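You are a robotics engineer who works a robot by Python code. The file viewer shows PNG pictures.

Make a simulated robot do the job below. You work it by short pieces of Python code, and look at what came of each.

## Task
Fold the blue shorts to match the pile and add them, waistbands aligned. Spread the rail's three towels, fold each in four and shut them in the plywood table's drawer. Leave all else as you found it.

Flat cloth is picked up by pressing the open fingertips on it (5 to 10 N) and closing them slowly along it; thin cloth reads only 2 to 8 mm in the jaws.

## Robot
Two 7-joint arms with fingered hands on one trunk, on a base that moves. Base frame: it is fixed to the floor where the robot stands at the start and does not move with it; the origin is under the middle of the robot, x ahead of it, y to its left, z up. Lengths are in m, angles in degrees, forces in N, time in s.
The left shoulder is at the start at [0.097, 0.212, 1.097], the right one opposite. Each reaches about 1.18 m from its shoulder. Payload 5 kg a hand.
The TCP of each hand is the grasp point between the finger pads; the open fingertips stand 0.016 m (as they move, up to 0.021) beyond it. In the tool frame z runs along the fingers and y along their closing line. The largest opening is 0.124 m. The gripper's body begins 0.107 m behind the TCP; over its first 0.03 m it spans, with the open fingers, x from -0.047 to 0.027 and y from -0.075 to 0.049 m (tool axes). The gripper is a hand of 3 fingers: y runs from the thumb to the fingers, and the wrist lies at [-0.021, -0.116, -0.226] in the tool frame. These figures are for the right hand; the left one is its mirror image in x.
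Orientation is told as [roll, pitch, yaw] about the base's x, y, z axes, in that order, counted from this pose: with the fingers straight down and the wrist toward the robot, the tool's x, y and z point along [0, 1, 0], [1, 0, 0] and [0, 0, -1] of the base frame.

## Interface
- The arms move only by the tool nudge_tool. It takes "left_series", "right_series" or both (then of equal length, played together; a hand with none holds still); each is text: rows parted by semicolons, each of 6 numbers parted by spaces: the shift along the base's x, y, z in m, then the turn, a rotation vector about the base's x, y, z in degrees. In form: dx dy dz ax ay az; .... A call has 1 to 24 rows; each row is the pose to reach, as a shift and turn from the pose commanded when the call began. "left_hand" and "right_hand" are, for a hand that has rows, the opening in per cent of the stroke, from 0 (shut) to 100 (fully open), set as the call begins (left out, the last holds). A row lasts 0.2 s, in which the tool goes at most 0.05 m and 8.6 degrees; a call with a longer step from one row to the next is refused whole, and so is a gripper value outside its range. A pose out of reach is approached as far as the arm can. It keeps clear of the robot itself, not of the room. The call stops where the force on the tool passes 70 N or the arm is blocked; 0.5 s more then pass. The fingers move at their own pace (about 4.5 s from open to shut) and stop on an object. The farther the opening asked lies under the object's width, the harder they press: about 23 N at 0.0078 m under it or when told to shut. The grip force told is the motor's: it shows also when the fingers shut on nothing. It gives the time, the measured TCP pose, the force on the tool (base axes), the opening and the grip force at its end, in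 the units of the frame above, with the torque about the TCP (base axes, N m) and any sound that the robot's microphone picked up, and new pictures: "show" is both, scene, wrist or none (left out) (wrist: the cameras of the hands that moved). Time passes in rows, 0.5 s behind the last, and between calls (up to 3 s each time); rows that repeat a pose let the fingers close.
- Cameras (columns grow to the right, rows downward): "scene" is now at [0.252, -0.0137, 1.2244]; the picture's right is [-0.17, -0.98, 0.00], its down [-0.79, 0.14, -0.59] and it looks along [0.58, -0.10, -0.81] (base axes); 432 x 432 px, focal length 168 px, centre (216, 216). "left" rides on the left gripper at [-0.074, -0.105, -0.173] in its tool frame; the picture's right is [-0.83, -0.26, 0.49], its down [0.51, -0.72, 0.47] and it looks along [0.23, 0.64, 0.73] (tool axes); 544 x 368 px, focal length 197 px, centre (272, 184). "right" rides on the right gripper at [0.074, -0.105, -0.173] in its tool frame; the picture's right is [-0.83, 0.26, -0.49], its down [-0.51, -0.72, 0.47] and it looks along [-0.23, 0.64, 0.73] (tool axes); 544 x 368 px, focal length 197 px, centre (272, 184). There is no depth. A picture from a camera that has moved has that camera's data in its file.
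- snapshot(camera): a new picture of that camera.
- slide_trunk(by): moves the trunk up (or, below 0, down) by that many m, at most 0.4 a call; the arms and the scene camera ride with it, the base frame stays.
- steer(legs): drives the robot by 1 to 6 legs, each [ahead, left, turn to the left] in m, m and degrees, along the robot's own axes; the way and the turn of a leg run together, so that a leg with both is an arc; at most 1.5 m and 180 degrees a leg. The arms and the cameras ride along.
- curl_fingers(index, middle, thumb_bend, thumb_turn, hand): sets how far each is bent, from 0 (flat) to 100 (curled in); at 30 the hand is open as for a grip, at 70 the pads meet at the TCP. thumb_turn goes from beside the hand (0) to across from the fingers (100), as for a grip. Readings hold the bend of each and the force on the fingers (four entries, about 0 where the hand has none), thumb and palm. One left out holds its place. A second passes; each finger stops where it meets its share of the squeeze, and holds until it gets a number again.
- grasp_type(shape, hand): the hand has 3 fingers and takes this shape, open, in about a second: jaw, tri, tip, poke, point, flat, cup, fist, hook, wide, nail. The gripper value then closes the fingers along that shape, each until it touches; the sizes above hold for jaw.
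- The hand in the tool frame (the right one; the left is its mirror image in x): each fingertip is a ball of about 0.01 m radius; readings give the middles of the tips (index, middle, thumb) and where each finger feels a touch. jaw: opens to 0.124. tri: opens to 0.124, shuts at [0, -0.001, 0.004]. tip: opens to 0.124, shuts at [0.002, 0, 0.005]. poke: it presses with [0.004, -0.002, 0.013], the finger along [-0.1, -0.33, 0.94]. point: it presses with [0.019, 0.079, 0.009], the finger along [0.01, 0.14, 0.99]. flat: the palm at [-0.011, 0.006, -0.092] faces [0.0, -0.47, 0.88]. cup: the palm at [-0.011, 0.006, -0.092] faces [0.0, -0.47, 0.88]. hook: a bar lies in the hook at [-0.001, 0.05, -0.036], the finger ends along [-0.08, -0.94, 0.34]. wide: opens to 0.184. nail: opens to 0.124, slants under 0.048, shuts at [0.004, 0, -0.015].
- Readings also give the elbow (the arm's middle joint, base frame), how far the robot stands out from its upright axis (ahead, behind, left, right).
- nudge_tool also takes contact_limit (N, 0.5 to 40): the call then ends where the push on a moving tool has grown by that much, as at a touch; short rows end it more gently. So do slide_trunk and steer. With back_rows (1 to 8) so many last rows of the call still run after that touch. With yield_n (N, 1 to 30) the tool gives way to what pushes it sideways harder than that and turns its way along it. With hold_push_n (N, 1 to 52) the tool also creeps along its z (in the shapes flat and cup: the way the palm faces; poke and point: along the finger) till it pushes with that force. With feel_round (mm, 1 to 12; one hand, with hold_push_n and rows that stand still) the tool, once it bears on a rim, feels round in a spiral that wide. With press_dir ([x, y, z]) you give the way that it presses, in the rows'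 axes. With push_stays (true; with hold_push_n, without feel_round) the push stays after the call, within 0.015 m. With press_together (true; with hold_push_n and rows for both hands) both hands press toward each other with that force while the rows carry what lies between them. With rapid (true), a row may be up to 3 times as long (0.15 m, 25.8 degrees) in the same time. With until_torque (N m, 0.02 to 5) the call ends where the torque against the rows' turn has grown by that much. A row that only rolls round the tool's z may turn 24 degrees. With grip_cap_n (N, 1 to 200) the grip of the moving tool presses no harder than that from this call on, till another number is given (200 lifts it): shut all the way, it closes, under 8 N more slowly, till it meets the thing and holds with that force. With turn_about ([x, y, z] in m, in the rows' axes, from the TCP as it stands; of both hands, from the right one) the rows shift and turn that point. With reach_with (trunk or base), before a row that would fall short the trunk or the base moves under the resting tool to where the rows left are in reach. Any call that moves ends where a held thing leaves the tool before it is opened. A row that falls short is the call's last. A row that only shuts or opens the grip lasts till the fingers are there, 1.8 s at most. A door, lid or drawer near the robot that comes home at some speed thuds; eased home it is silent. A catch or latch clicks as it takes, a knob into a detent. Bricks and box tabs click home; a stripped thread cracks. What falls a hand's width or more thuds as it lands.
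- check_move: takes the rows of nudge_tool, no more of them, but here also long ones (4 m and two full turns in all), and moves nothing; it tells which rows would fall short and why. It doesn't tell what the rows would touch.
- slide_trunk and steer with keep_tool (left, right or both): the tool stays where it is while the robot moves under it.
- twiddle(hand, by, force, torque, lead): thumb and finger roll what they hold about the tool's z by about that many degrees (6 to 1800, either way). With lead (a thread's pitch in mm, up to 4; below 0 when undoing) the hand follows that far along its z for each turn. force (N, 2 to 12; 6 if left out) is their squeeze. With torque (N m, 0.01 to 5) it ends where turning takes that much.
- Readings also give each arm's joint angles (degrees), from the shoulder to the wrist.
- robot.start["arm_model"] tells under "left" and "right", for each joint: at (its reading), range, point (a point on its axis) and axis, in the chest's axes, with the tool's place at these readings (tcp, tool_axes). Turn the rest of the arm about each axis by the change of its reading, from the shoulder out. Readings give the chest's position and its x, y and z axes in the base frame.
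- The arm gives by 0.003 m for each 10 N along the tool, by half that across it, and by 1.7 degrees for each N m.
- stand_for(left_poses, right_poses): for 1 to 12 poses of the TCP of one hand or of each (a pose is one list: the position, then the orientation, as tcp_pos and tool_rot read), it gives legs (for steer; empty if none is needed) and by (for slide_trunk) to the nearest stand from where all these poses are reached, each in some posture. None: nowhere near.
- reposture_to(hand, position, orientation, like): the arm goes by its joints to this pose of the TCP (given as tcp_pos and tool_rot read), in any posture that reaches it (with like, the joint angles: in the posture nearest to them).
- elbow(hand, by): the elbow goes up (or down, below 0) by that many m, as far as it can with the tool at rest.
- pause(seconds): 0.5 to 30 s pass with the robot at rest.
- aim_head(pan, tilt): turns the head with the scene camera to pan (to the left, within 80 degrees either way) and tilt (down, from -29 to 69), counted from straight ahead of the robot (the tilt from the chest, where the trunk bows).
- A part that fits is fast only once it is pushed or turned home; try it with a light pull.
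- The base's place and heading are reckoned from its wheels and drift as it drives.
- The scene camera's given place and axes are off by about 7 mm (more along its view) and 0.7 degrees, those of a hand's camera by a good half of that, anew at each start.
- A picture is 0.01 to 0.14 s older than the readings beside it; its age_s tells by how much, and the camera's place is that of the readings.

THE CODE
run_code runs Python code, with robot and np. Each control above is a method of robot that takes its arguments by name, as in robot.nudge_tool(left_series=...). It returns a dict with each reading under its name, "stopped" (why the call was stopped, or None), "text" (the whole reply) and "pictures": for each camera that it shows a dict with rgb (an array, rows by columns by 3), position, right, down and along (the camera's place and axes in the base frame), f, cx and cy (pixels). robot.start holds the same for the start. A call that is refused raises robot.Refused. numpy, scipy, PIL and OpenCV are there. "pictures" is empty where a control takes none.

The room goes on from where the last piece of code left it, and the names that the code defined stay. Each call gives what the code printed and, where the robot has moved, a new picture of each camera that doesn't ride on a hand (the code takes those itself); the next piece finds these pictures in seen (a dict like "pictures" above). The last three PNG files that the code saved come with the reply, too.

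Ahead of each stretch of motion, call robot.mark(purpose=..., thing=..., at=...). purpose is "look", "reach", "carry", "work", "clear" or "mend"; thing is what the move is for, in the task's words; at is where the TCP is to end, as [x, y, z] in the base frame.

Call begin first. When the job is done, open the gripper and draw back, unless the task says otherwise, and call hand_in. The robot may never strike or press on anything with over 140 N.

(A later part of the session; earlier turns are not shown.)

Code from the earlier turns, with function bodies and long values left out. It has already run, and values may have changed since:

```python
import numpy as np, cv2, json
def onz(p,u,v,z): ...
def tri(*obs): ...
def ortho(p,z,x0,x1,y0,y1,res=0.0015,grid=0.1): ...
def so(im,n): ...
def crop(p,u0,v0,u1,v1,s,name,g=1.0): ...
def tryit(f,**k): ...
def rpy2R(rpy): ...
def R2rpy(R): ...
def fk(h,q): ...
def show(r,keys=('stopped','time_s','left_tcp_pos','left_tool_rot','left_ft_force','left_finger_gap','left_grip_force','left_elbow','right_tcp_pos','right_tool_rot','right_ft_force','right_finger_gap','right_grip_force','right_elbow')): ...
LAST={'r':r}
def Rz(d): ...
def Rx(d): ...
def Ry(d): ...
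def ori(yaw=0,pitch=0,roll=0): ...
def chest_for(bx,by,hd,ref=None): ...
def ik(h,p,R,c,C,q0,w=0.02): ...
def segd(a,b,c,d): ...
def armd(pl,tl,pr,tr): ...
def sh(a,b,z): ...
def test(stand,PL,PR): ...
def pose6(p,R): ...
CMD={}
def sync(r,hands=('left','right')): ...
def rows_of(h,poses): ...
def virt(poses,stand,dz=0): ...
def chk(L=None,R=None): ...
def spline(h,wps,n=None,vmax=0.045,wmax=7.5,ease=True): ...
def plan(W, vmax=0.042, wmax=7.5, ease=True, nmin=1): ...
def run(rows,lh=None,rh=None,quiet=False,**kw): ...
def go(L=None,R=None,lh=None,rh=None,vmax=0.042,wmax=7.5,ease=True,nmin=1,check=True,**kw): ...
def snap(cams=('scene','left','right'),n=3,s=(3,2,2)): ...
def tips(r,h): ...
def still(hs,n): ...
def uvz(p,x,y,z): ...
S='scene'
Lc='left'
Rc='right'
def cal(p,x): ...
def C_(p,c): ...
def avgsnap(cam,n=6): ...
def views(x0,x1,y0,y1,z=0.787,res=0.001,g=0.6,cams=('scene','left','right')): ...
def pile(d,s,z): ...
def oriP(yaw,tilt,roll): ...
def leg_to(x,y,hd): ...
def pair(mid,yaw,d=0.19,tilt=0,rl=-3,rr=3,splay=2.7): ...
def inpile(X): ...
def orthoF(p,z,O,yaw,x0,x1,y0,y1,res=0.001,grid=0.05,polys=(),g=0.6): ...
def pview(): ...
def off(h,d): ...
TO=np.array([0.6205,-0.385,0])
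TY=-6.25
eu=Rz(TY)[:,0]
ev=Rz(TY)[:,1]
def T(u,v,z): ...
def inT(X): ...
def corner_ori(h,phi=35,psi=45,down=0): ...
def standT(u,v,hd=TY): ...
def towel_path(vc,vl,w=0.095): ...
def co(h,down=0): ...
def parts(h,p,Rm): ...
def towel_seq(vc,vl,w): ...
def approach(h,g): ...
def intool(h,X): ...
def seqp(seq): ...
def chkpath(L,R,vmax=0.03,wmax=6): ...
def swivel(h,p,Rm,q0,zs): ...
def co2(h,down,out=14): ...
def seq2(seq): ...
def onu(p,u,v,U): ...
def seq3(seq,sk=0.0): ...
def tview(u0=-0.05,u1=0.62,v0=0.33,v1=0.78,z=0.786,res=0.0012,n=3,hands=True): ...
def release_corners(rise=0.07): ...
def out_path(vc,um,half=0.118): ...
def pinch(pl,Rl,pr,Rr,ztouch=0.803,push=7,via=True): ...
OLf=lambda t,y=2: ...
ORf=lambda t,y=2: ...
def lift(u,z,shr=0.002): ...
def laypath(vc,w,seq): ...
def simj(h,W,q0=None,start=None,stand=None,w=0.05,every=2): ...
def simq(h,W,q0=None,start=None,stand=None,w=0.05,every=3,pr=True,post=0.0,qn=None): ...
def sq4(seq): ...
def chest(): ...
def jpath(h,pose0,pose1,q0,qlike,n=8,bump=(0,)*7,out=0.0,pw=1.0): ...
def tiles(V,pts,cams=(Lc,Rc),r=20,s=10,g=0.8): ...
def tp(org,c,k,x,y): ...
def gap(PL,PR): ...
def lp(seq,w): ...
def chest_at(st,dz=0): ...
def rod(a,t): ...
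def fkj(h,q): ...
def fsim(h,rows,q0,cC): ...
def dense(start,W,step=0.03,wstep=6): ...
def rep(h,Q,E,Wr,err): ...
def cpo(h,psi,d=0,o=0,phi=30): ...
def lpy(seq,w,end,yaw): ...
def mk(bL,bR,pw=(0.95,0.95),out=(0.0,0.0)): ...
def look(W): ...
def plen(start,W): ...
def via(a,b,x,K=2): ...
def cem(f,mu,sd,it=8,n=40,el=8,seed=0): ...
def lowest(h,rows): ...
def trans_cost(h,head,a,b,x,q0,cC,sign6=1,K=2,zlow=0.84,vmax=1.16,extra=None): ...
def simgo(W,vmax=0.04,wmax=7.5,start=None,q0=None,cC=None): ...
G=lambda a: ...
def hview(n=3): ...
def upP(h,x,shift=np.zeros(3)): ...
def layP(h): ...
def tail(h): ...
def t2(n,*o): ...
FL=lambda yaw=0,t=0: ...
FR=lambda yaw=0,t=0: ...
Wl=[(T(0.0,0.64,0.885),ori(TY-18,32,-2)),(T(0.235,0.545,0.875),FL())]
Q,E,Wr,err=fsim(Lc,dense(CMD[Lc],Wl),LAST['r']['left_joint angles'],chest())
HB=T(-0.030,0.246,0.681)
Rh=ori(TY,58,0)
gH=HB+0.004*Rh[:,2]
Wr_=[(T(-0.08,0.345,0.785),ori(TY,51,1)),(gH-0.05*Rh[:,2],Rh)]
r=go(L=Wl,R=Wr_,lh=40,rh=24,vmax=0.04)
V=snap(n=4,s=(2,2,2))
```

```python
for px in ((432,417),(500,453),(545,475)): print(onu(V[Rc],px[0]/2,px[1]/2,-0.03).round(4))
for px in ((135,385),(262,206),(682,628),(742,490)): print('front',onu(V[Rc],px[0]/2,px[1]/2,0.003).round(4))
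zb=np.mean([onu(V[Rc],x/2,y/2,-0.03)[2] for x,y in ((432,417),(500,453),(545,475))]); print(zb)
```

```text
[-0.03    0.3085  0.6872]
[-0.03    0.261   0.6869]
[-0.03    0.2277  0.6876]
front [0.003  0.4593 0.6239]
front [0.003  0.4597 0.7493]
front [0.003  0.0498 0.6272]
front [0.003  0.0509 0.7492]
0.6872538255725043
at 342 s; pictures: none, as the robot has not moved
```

```python
HB=T(-0.032,0.254,0.687); gH=HB+0.005*Rh[:,2]
robot.mark(purpose='reach',thing='drawer',at=list(gH.round(3)))
r=go(R=[(gH-0.022*Rh[:,2],Rh),(gH,Rh)],vmax=0.016,contact_limit=8)
if not r['stopped']:
    robot.mark(purpose='work',thing='drawer',at=list(gH.round(3)))
    r=run(still((Rc,),5),rh=0)
    print(r['right_fingertips'],{k:v for k,v in r.items() if k.startswith('right') and ('touch' in k or 'force' in k)})
V=snap(cams=(Rc,Lc),n=2,s=(2,2,2))
```

```text
stopped=None | time_s=344.0 | Ltcp_pos=[0.9122, 0.1308, 0.8755] | Ltool_rot=[-2.1, -0.2, -96.2] | Lft_force=[-0.2, -0.2, -0.2] | Lfinger_gap=0.0464 | Lgrip_force=0.1 | Lelbow=[0.592, 0.4981, 1.098] | Rtcp_pos=[0.6198, -0.1291, 0.6847] | Rtool_rot=[0.5, -57.8, -6.7] | Rft_force=[-0.8, -0.1, -0.3] | Rfinger_gap=0.0304 | Rgrip_force=0.0 | Relbow=[0.0101, -0.2859, 0.914]
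>> ["right joints allow a turn about the tool's z of: [100.0, -270.0]"]
stopped=None | time_s=347.1 | Ltcp_pos=[0.9131, 0.1311, 0.8745] | Ltool_rot=[-2.1, -0.2, -96.2] | Lft_force=[-0.3, 0.1, -0.3] | Lfinger_gap=0.0464 | Lgrip_force=0.1 | Lelbow=[0.5919, 0.499, 1.098] | Rtcp_pos=[0.623, -0.1291, 0.6834] | Rtool_rot=[1.1, -57.7, -7.4] | Rft_force=[7.6, 0.8, 0.1] | Rfinger_gap=0.0 | Rgrip_force=23.1 | Relbow=[0.0129, -0.285, 0.9121]
>> ["right joints allow a turn about the tool's z of: [100.0, -270.0]"]
[[0.0107, 0.0047, 0.005], [-0.0143, 0.0022, 0.002], [-0.0005, -0.0092, 0.0009]] {'right_ft_force': [7.6, 0.8, 0.1], 'right_mean force': [2.87, -1.01, 0.14], 'right_grip_force': 23.1, 'right_finger forces': [21.7, 4.1, 0.0, 0.0, 23.9, 0.0], 'right_touch': [[0.0116, 0.0055, -0.0123], [-0.013, 0.0007, -0.0032], [-0.0002, -0.0055, -0.0078]]}
at 347 s; pictures: scene, r.png, l.png
```

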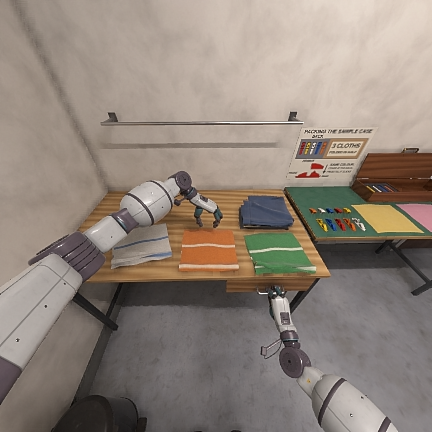

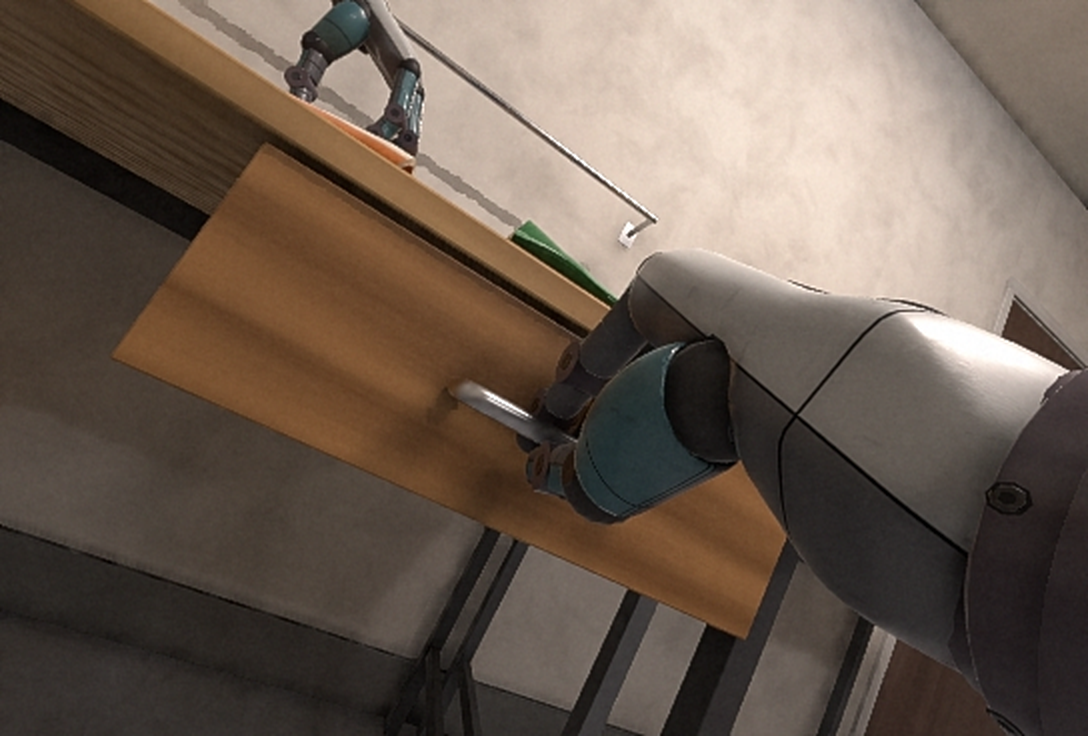

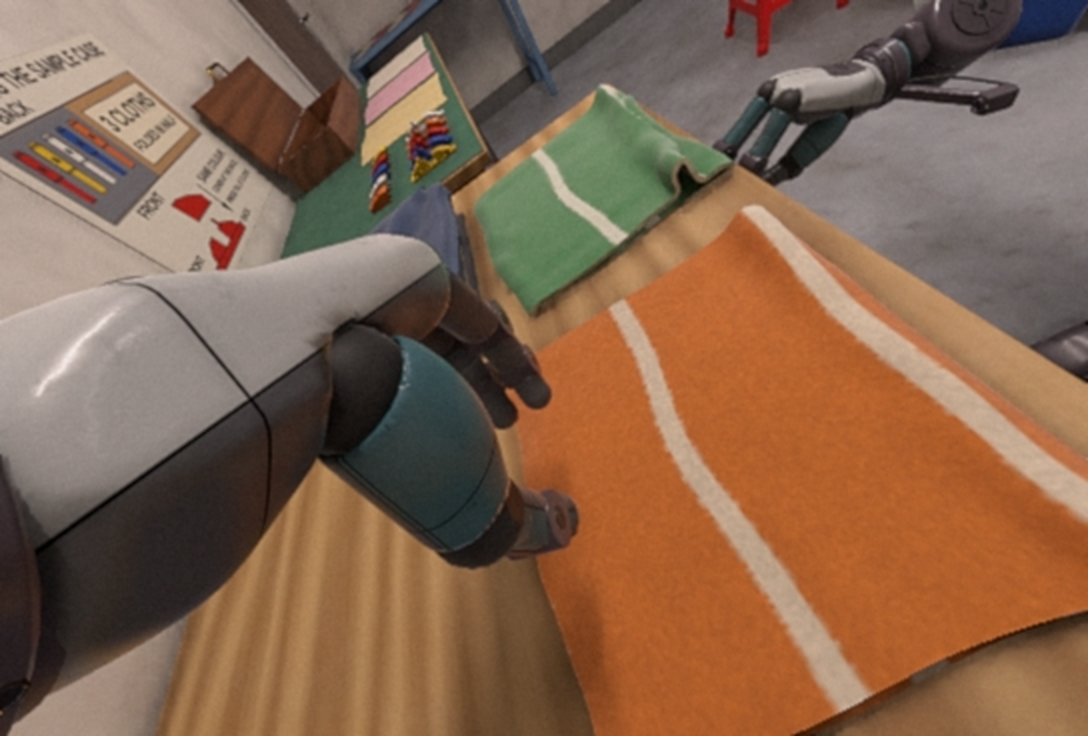

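```python
eD=Rz(0.5)@eu
p,Rm=CMD[Rc]
robot.mark(purpose='work',thing='drawer',at=list((p-0.3*eD).round(3)))
ds=[0.004,0.012,0.024,0.04,0.06,0.08,0.10,0.12,0.14,0.158,0.172,0.18]
r=run({Rc:[(p-d*eD,Rm) for d in ds]},yield_n=8)
print(inT(r['right_tcp_pos']),r['right_joint angles'],r['right_touch'])
V=snap(n=4,s=(3,2,2))
```

```text
stopped=None | time_s=349.9 | Ltcp_pos=[0.913, 0.1308, 0.8746] | Ltool_rot=[-2.1, -0.2, -96.2] | Lft_force=[-0.4, 0.0, -0.2] | Lfinger_gap=0.0464 | Lgrip_force=0.1 | Lelbow=[0.592, 0.498, 1.098] | Rtcp_pos=[0.4446, -0.1106, 0.6833] | Rtool_rot=[0.1, -58.0, -6.4] | Rft_force=[8.8, 3.7, -0.2] | Rfinger_gap=0.0 | Rgrip_force=22.6 | Relbow=[-0.086, -0.3138, 0.9789]
>> ["right joints allow a turn about the tool's z of: [170.0, -160.0]"]
[-0.2047  0.2536  0.6833] [-13.7, 40.8, -33.0, 106.5, -113.6, -57.2, 136.2] [[0.0057, 0.0043, -0.0131], [-0.0141, -0.0004, -0.0033], [-0.0013, -0.0053, -0.0058]]
at 350 s; pictures: scene, s.png, l.png, r.png
```

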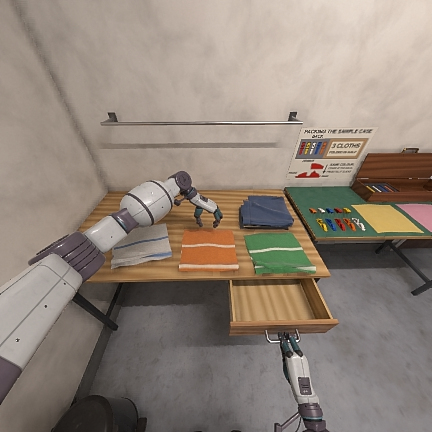

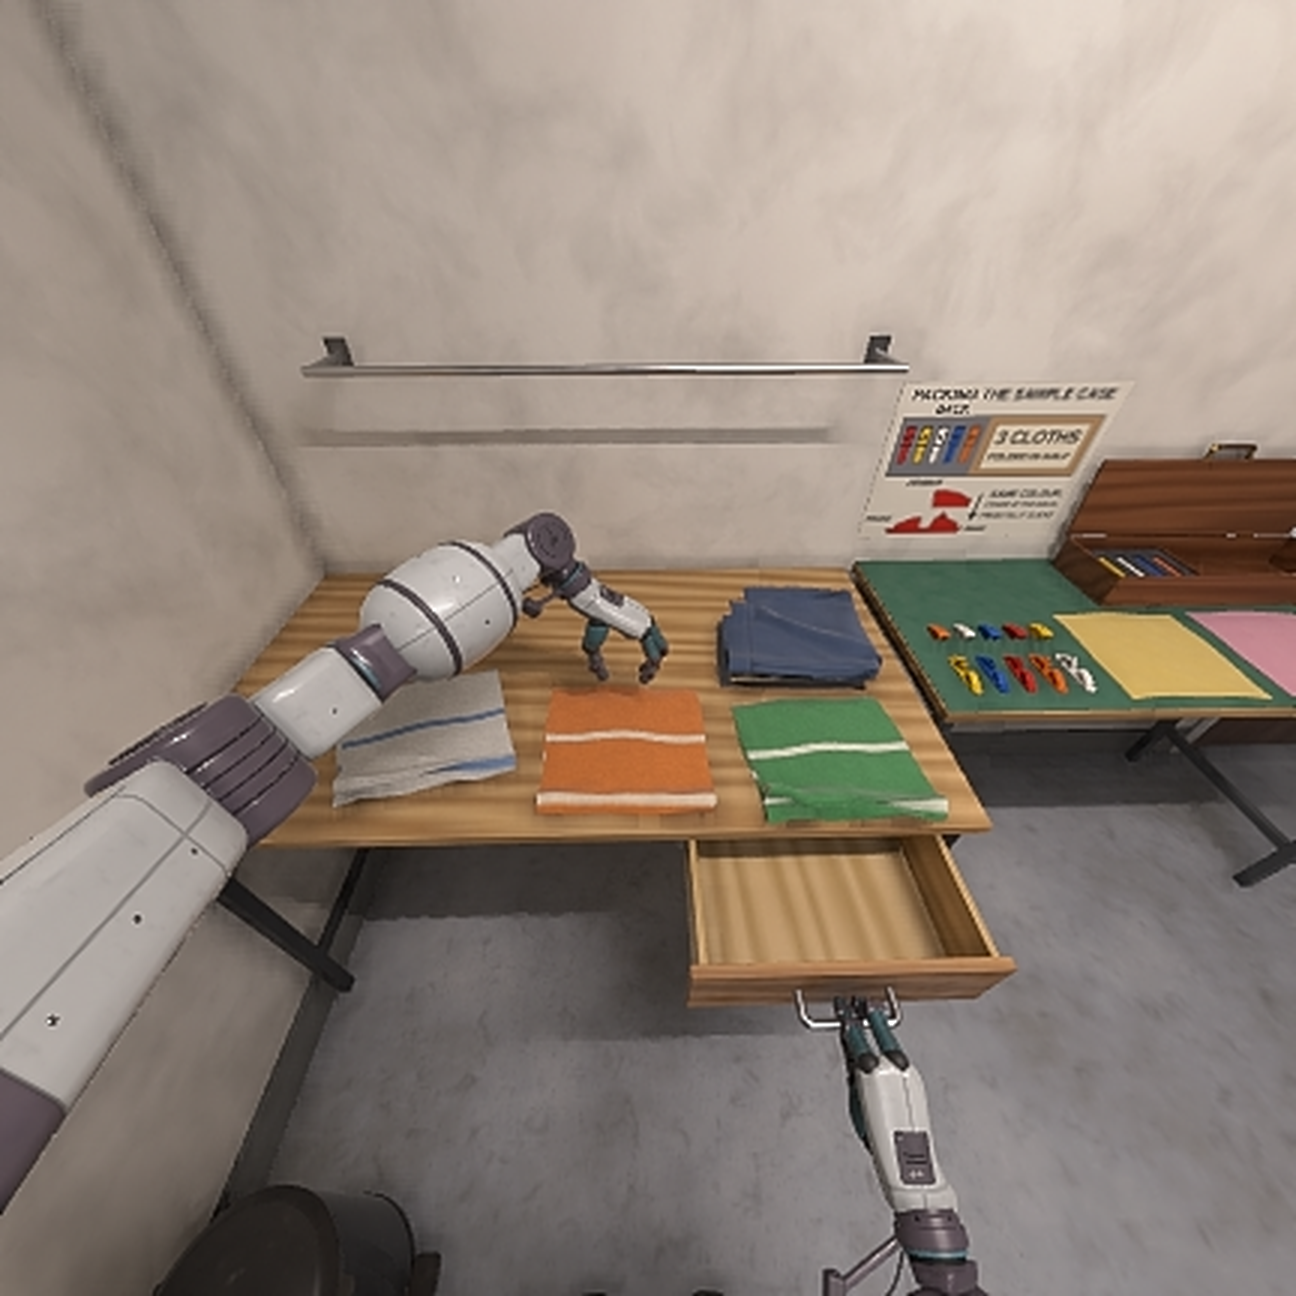

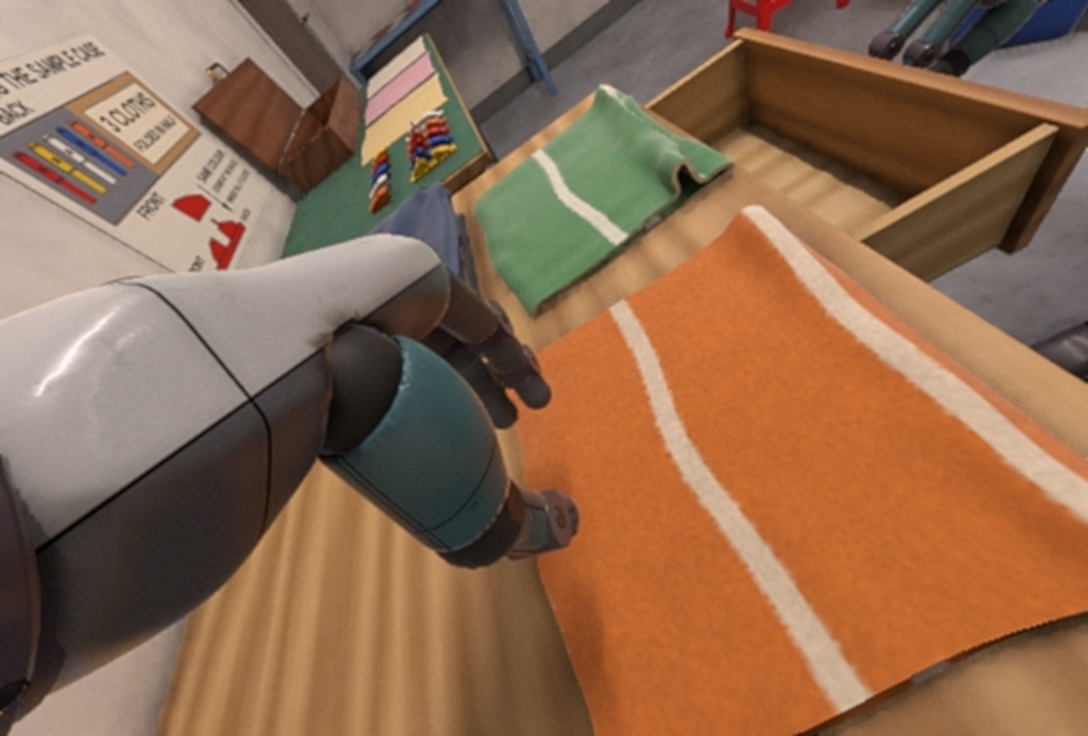

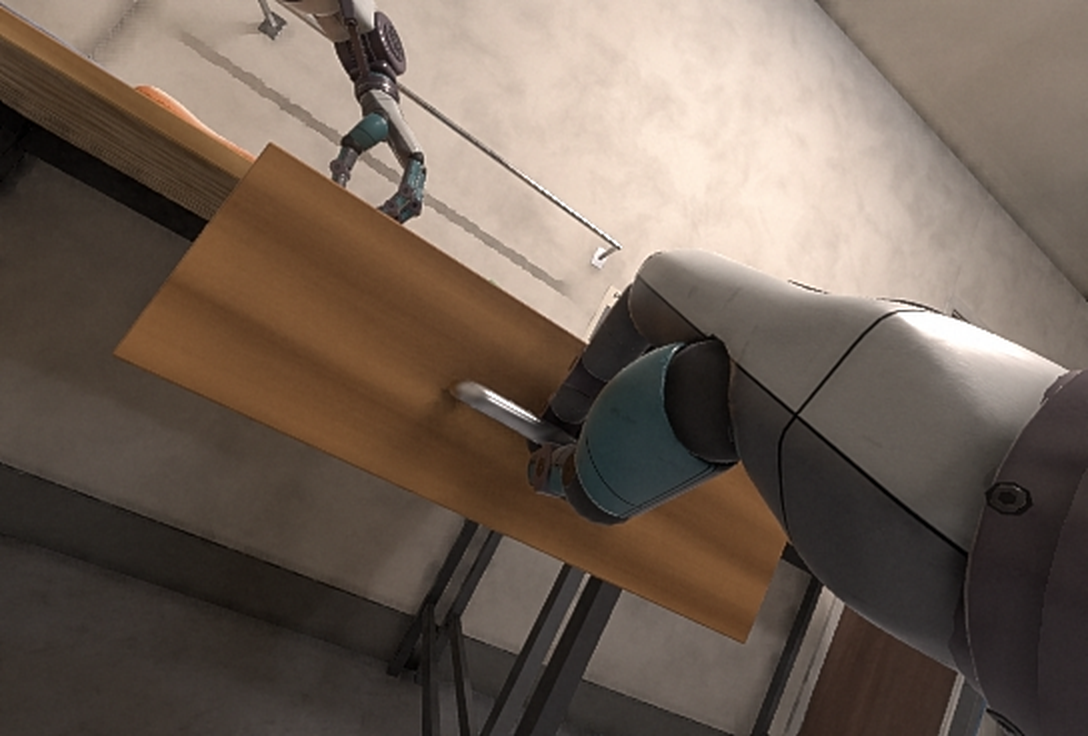

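```python
V={c:avgsnap(c,8) for c in (S,Lc)}
crop(V[S],222,272,347,345,10,'a.png',0.7)
crop(V[Lc],310,0,544,150,5,'b.png',0.7)
t2('right wall top front',(Lc,742,39),(S,997,957)); t2('left wall top front',(Lc,1047,126),(S,699,962))
t2('front top right inner',(Lc,738,30),(S,1010,956))
for n_,px in (('BL',(712,857)),('BR',(903,852)),('right floor edge',(950,958)),('left floor edge',(706,960))):
    print(n_,[inT(onz(V[S],px[0]/3,px[1]/3,z)).round(3) for z in (0.635,0.645)])
print([onu(V[Lc],748/2,125/2,u).round(3) for u in (-0.155,-0.16)])
```

```text
right wall top front [-0.1645  0.069   0.7518] [0.0054, 0.0054]
left wall top front [-0.1641  0.4421  0.7556] [0.0017, 0.0017]
front top right inner [-0.1663  0.0576  0.7598] [0.0059, 0.0059]
BL [array([0.03 , 0.394, 0.635]), array([0.025, 0.395, 0.645])]
BR [array([0.035, 0.068, 0.635]), array([0.03 , 0.073, 0.645])]
right floor edge [array([-0.126,  0.061,  0.635]), array([-0.129,  0.067,  0.645])]
left floor edge [array([-0.125,  0.419,  0.635]), array([-0.128,  0.42 ,  0.645])]
[array([-0.155,  0.091,  0.643]), array([-0.16 ,  0.082,  0.636])]
at 350 s; pictures: a.png, b.png
```

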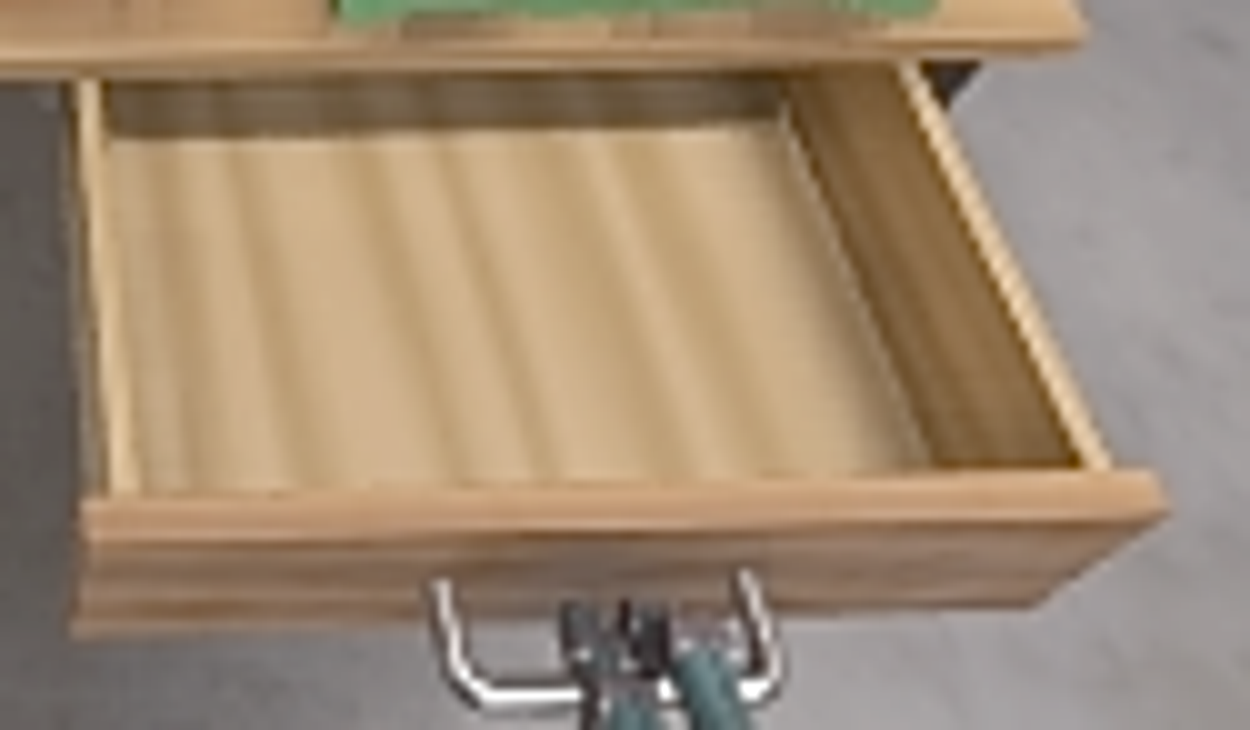

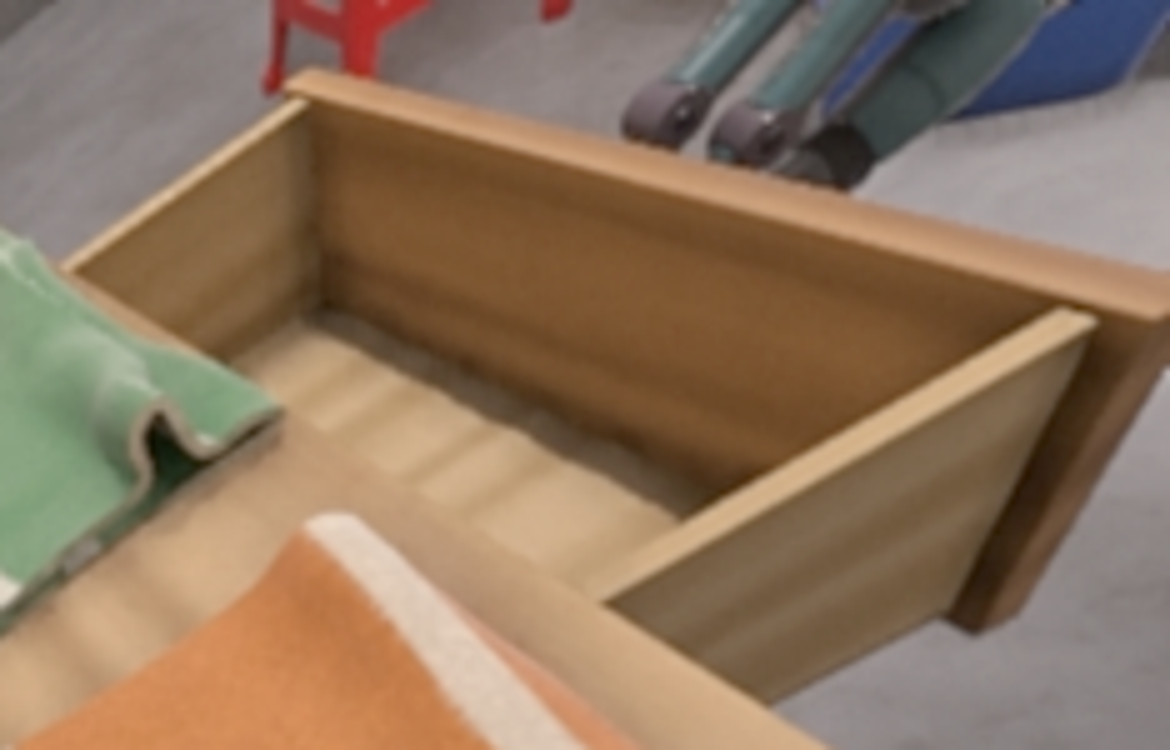

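```python
print(inT(V[S]['position']).round(3),[inT(onz(V[S],216,428,z)).round(3) for z in (0.75,0.62)])
p,Rm=CMD[Rc]
ds=np.arange(1,17)*0.01
r=run({Rc:[(p-d*eD,Rm) for d in ds]},yield_n=8,contact_limit=12)
print(inT(r['right_tcp_pos']),r['right_joint angles'],r['right_touch'])
V=snap(n=4,s=(3,2,2))
```

```text
[-0.374  0.506  1.466] [array([-0.413,  0.507,  0.75 ]), array([-0.42 ,  0.507,  0.62 ])]
stopped=None | time_s=356.7 | Ltcp_pos=[0.913, 0.1309, 0.8746] | Ltool_rot=[-2.1, -0.2, -96.2] | Lft_force=[-0.3, -0.1, -0.1] | Lfinger_gap=0.0464 | Lgrip_force=0.0 | Lelbow=[0.592, 0.498, 1.098] | Rtcp_pos=[0.2861, -0.0949, 0.6833] | Rtool_rot=[0.1, -58.0, -6.3] | Rft_force=[9.4, 4.7, -0.3] | Rfinger_gap=0.0 | Rgrip_force=22.8 | Relbow=[-0.1441, -0.3239, 1.036]
>> ["right joints allow a turn about the tool's z of: [40.0, -160.0]"]
[-0.364   0.252   0.6833] [-25.9, 43.6, -37.8, 105.9, -121.7, -71.8, 139.6] [[0.0061, 0.0047, -0.0131], [-0.0142, -0.0001, -0.0038], [-0.0012, -0.0053, -0.006]]
at 357 s; pictures: scene, s.png, l.png, r.png
```

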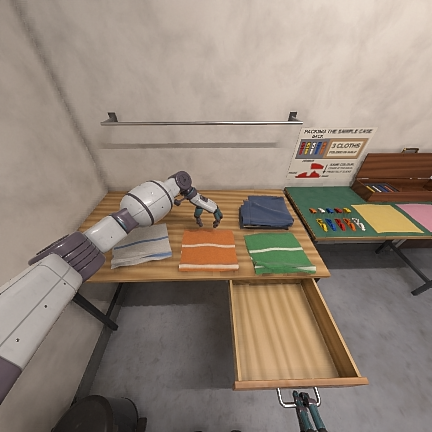

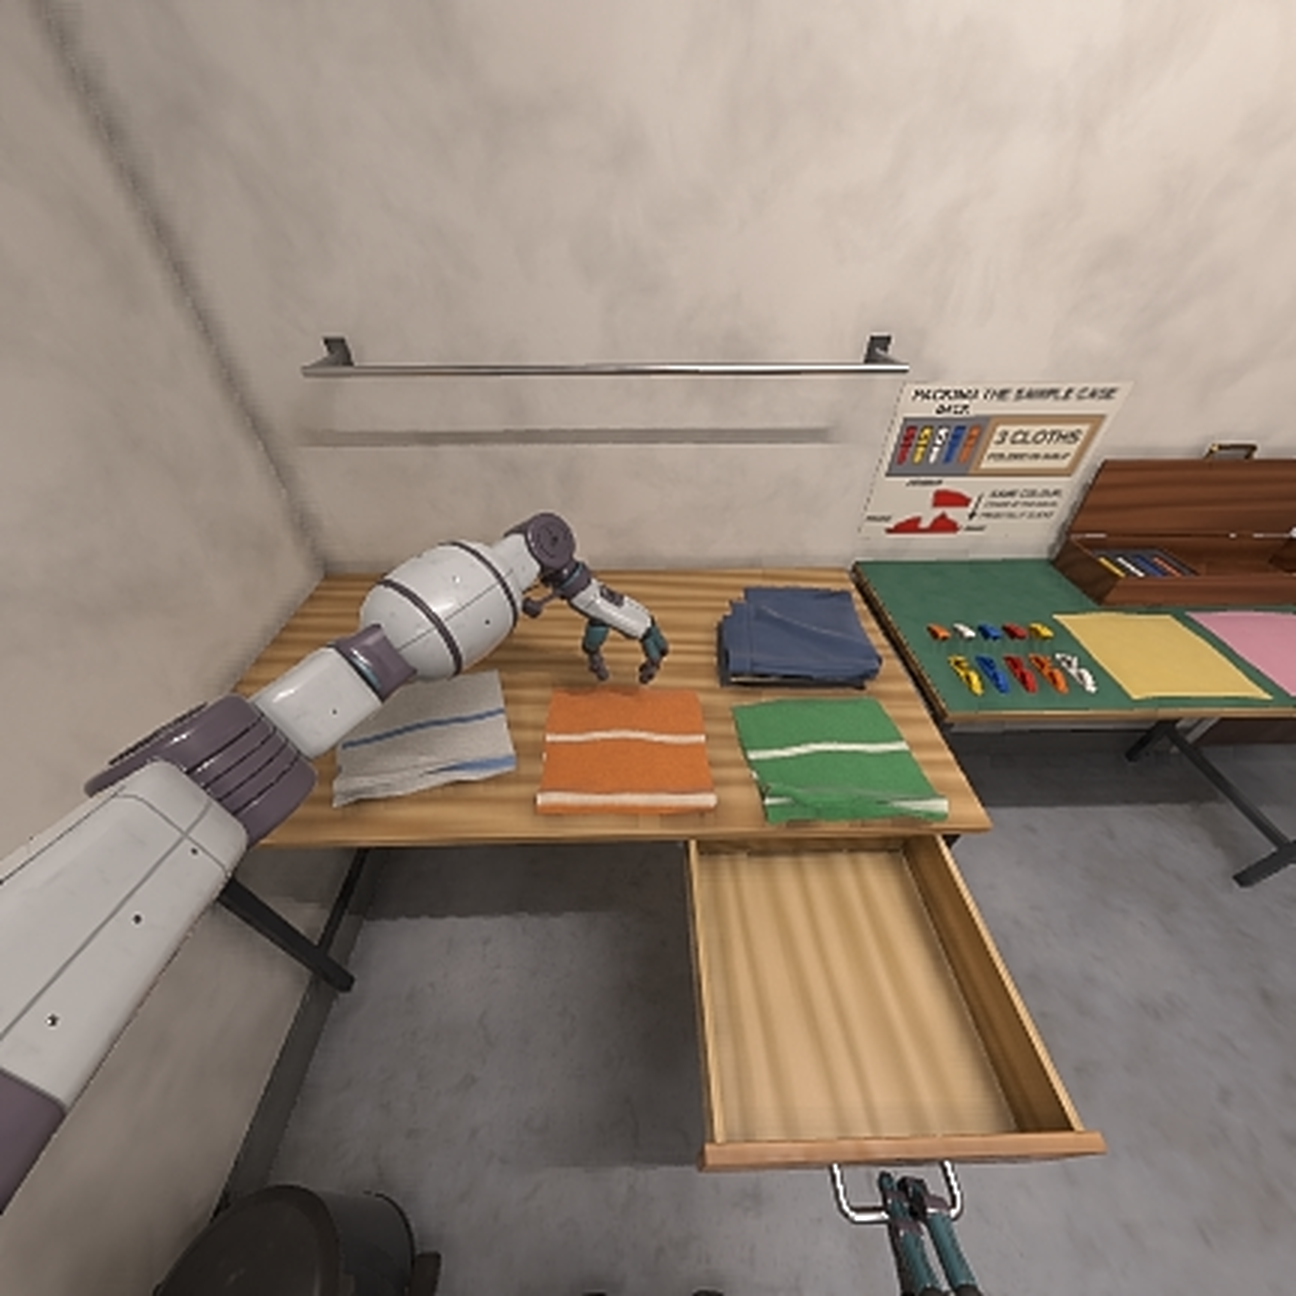

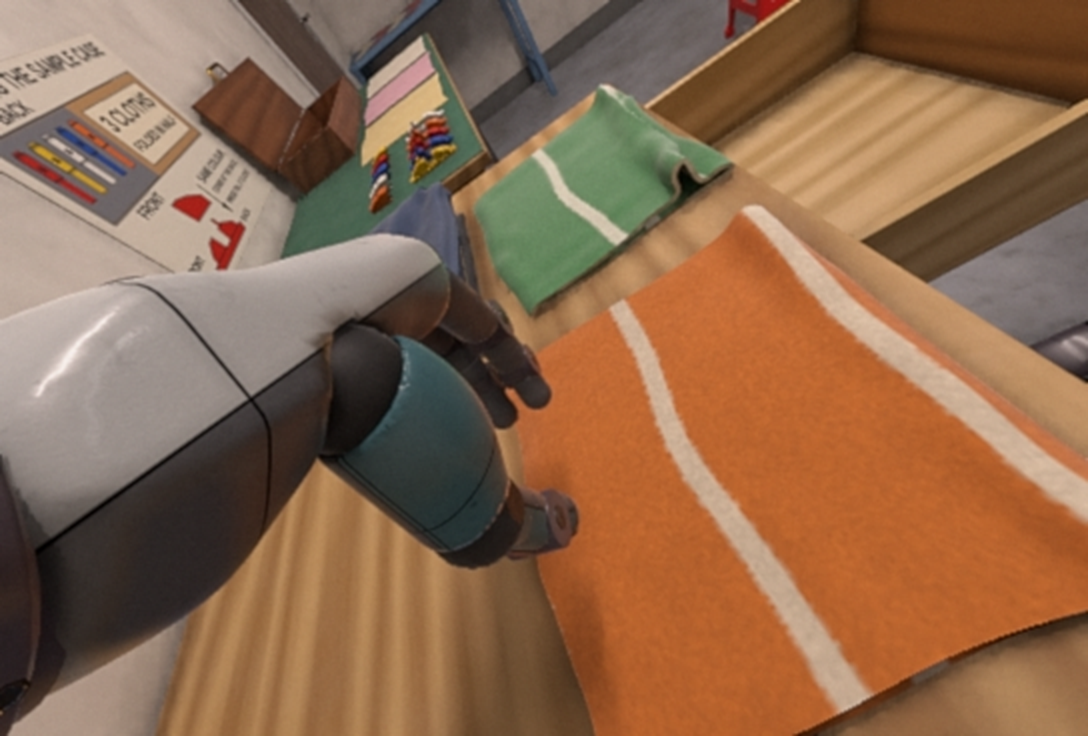

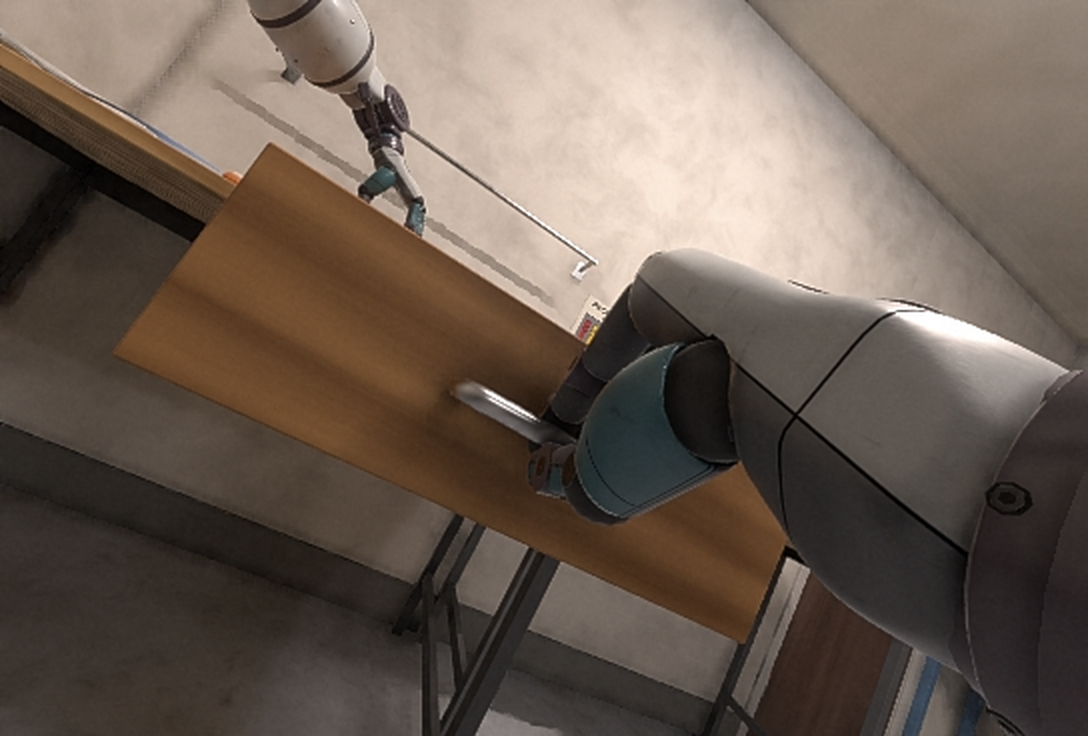

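```python
V={c:avgsnap(c,8) for c in (S,Lc)}
so(np.vstack([orthoF(V[S],0.79,TO,TY,-0.05,0.40,0.0,1.12,0.0008,g=0.8),orthoF(V[Lc],0.79,TO,TY,-0.05,0.40,0.0,1.12,0.0008,g=0.8)]),'o.png')
so(orthoF(V[S],0.745,TO,TY,-0.42,0.05,0.0,0.52,0.0007,g=0.8),'a.png')
print([onu(V[Lc],855/2,52/2,u).round(3) for u in (-0.315,-0.32)])
```

```text
[array([-0.315,  0.091,  0.647]), array([-0.32 ,  0.086,  0.643])]
at 357 s; pictures: o.png, a.png
```

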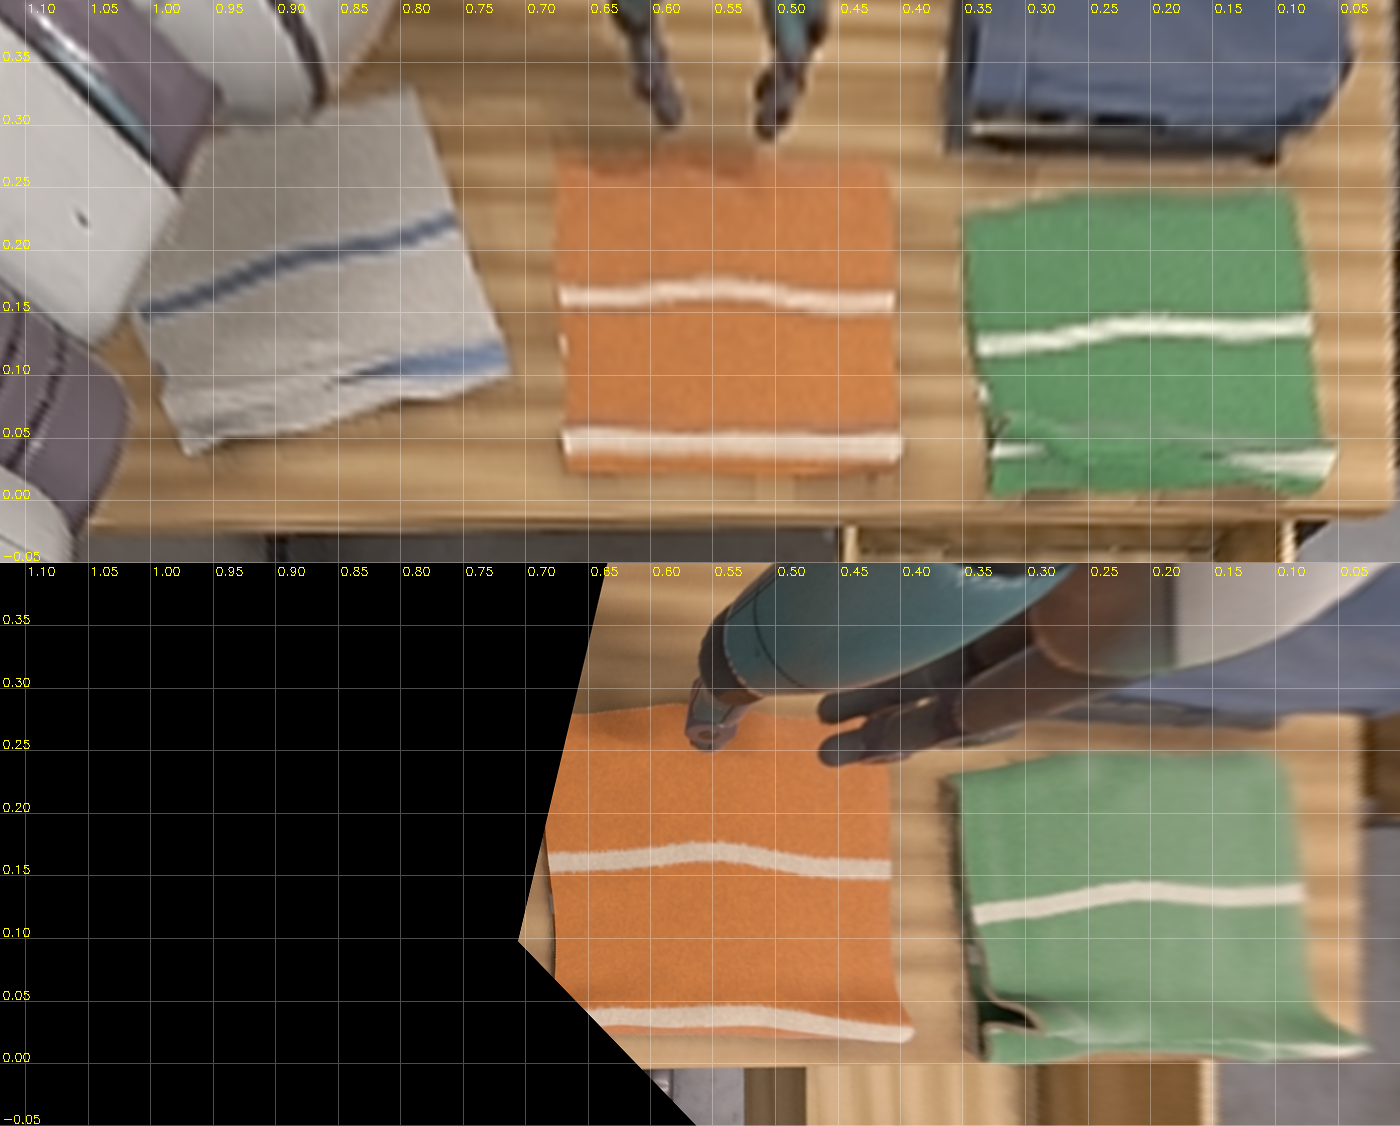

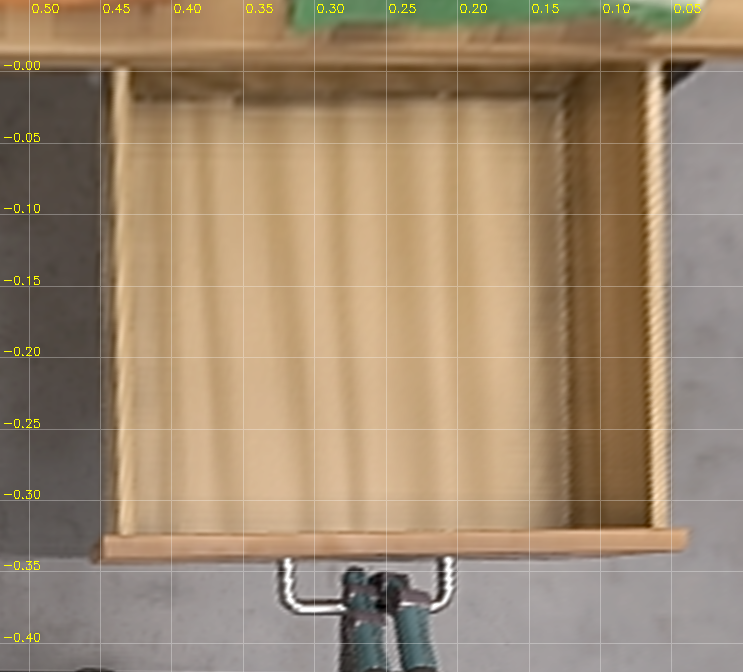

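```python
def F2(u,v,z,w,yaw=0,t=0):
    "both hands on a ridge along u; (u,v) its middle; t>0: fingers point left"
    f=Rz(TY+yaw)[:,0]; m=T(u,v,z)
    return {Lc:(m+f*w,FL(yaw,-t)),Rc:(m-f*w,FR(yaw,t))}
def F2s(seq,w): 
    P=[F2(u,v,z,w,y,t) for u,v,z,y,t in seq]; return {h:[p[h] for p in P] for h in (Lc,Rc)}
print(parts(Rc,*F2(0.15,0.54,0.8,0.09)[Rc]),parts(Lc,*F2(0.15,0.54,0.8,0.09)[Lc]))
p,Rm=CMD[Rc]; a=(p-0.035*Rm[:,2],Rm); b=(T(0.045,0.535,0.872),FR())
q1=fsim(Rc,dense(CMD[Rc],[a]),LAST['r']['right_joint angles'],chest())[0][-1]
def clr_drawer(rows,h):
    pts=np.array([(0.074,-0.105,-0.173),(0,-0.04,0.01),(0,0.04,0.01),(0,-0.07,-0.08),(0,0.06,-0.06),(-0.021,-0.116,-0.226),(0,0,-0.15)])*[1 if h==Rc else -1,1,1]; rad=np.array([0.03,0.015,0.015,0.025,0.02,0.07,0.045])
    m=9
    for p,Rm in rows:
        X=p+pts@Rm.T; X=np.c_[(X-TO)@eu,(X-TO)@ev,X[:,2]]
        for lo,hi in (((-0.34,0.04,0.62),(0,0.46,0.75)),((-0.38,0.19,0.68),(-0.34,0.32,0.695)),((-0.01,0,0.74),(0.7,1.27,0.815))):
            d=np.linalg.norm(np.maximum(0,np.maximum(np.array(lo)-X,X-np.array(hi))),axis=1)-rad; m=min(m,d.min())
    return m
def ex(Q,E,Wr,rows): return 30*max(0,0.025-clr_drawer(rows[2:],Rc))+max(0,np.abs(Q[-1,[4,6]]).max()-100)/40
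def f(x): return trans_cost(Rc,None,a,b,x,q1,chest(),sign6=-1,K=3,zlow=0.5,extra=ex)
res=min((cem(f,[-0.08,-0.05,0.09,0,0,0,-0.05,-0.03,0.1,0,0,0,0,0,0.06,0,0,0],[0.03,0.03,0.03,12,12,12]*3,seed=s,it=8,n=40) for s in range(2)),key=lambda t:t[0])
WR=[a]+via(a,b,res[1],3); print(res[0],res[1].round(2),[inT(w[0]).round(3) for w in WR])
qR=simgo({Rc:WR},0.04)[Rc]; print(clr_drawer(plan({Rc:WR})[Rc][3:],Rc))
Q=fsim(Rc,plan({Rc:WR})[Rc],LAST['r']['right_joint angles'],chest())[0]; print(Q[::2].round(0))
```

```text
{'cam': array([-0.008,  0.435,  0.975]), 'wrist': array([0.089, 0.424, 1.025]), 'thumb': array([0.06 , 0.483, 0.797]), 'index': array([0.051, 0.597, 0.795]), 'middle': array([0.076, 0.597, 0.794]), 'knuckle': array([0.063, 0.59 , 0.9  ])} {'cam': array([0.172, 0.645, 0.975]), 'wrist': array([0.269, 0.656, 1.025]), 'thumb': array([0.24 , 0.597, 0.797]), 'index': array([0.231, 0.483, 0.795]), 'middle': array([0.256, 0.483, 0.794]), 'knuckle': array([0.243, 0.49 , 0.9  ])}
2.9844414149818705 [ -0.12  -0.07   0.06   1.5   -1.07 -17.35   0.01  -0.02   0.07  21.85
 -11.04 -28.58  -0.02   0.01   0.02  -1.26   1.79  -9.05] [array([-0.394,  0.252,  0.702]), array([-0.4  ,  0.248,  0.804]), array([-0.163,  0.375,  0.859]), array([-0.086,  0.472,  0.851]), array([0.045, 0.535, 0.872])]
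r elb v[-0.11,0.04] zmin 1.00 | wrist v<=0.42 z>=0.71 | lim 5 step 13 err 0.0000 end [ 87.  36. -85. 100.  91. -53. -33.] elb [-0.15  0.04  1.15] low 0.644
0.02200171584843498
[[ -28.   44.  -38.  107. -122.  -73.  139.]
 [ -38.   52.  -34.  122. -116.  -69.  127.]
 [ -45.   59.  -31.  132. -110.  -66.  119.]
 [ -40.   59.  -29.  137. -104.  -59.  116.]
 [ -28.   54.  -28.  139.  -92.  -47.  108.]
 [ -15.   48.  -30.  138.  -79.  -38.   98.]
 [  -6.   49.  -33.  138.  -62.  -34.   84.]
 [   9.   56.  -43.  139.  -38.  -35.   67.]
 [  27.   59.  -55.  139.  -14.  -38.   51.]
 [  45.   59.  -66.  137.    9.  -40.   35.]
 [  61.   55.  -74.  132.   32.  -44.   20.]
 [  75.   50.  -81.  123.   56.  -43.    1.]
 [  84.   42.  -85.  109.   80.  -47.  -21.]
 [  87.   36.  -85.  100.   91.  -53.  -33.]]
at 357 s; pictures: none, as the robot has not moved
```

```python
WR=[a,(T(-0.385,0.255,0.80),ori(TY+3,50,0)),(T(-0.24,0.34,0.85),ori(TY+18,38,1)),(T(-0.07,0.46,0.872),ori(TY+55,17,2)),b]
qR=simgo({Rc:WR},0.04)[Rc]; print(clr_drawer(plan({Rc:WR})[Rc][3:],Rc)); chk(R=WR)
uD=-0.178
layL=[(-0.13,0.53,0.915,0,0),(uD,0.50,0.85,0,4),(uD,0.44,0.815,0,8),(uD,0.375,0.772,0,14),(uD,0.325,0.708,0,18),(uD,0.29,0.668,0,18)]
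w2=0.091
st=F2(0.148,0.542,0.805,w2); q0={Lc:np.array(LAST['r']['left_joint angles']),Rc:qR}
W=F2s([(0.148,0.542,0.86,0,0),(0.10,0.542,0.945,0,0)]+layL,w2)
qe=simgo(W,0.025,start=st,q0=q0)
print(chkpath([st[Lc]]*len(WR)+W[Lc],WR+W[Rc]))
for h in W: print(parts(h,*W[h][-1]))
# white and green pick-ups
for nm,P in (('white',F2(0.19,0.885,0.805,0.085,20)),('green',F2(0.125,0.215,0.805,0.085,5))):
    for h in P:
        q,e,pts=ik(h,*P[h],*chest(),q0[h]); print(nm,h,q.round(0),round(e,1),inT(pts[3]).round(2))
```

```text
r elb v[-0.13,0.04] zmin 1.05 | wrist v<=0.42 z>=0.71 | lim -0 step 18 err 0.0002 end [ 89.  36. -87. 100.  92. -52. -33.] elb [-0.15  0.04  1.16] low 0.645
0.027570779049722063
every row is in reach
l elb v[0.75,1.02] zmin 0.96 | wrist v<=0.66 z>=0.92 | lim 25 step 4 err 0.0003 end [ 64.   8. -82.  86.  51. -69. -15.] elb [-0.19  0.75  0.96] low 0.646
r elb v[-0.15,0.06] zmin 1.13 | wrist v<=0.43 z>=0.85 | lim 3 step 15 err 0.0004 end [  57.   72.  -96.  113.  138.  -25. -111.] elb [-0.42 -0.15  1.16] low 0.648
right hand would fall short: row 7 (row 7: joint 4 at its end (1 is at the shoulder); short by 0.017 m and 3.0 degrees; another posture of the arm reaches the last pose; 
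{'cam': array([-0.154,  0.336,  0.867]), 'wrist': array([-0.057,  0.33 ,  0.918]), 'thumb': array([-0.086,  0.345,  0.683]), 'index': array([-0.097,  0.237,  0.646]), 'middle': array([-0.072,  0.237,  0.645]), 'knuckle': array([-0.084,  0.212,  0.748])}
{'cam': array([-0.338,  0.137,  0.803]), 'wrist': array([-0.242,  0.11 ,  0.846]), 'thumb': array([-0.27 ,  0.237,  0.648]), 'index': array([-0.278,  0.346,  0.681]), 'middle': array([-0.253,  0.346,  0.68 ]), 'knuckle': array([-0.265,  0.307,  0.778])}
white left [ 78.  37. -51.  40.  98. -75. -80.] 0.0 [-0.17  0.98  1.11]
white right [ 86. -12. -83.  41. 100. -63. -67.] 0.0 [-0.1   0.43  1.12]
green left [ 82.  -7. -67.  41.  81. -59. -50.] 0.0 [-0.11  0.62  1.09]
green right [ 79.  60. -80.  92. 112. -61. -77.] 0.0 [-0.29 -0.1   1.17]
at 357 s; pictures: scene
```

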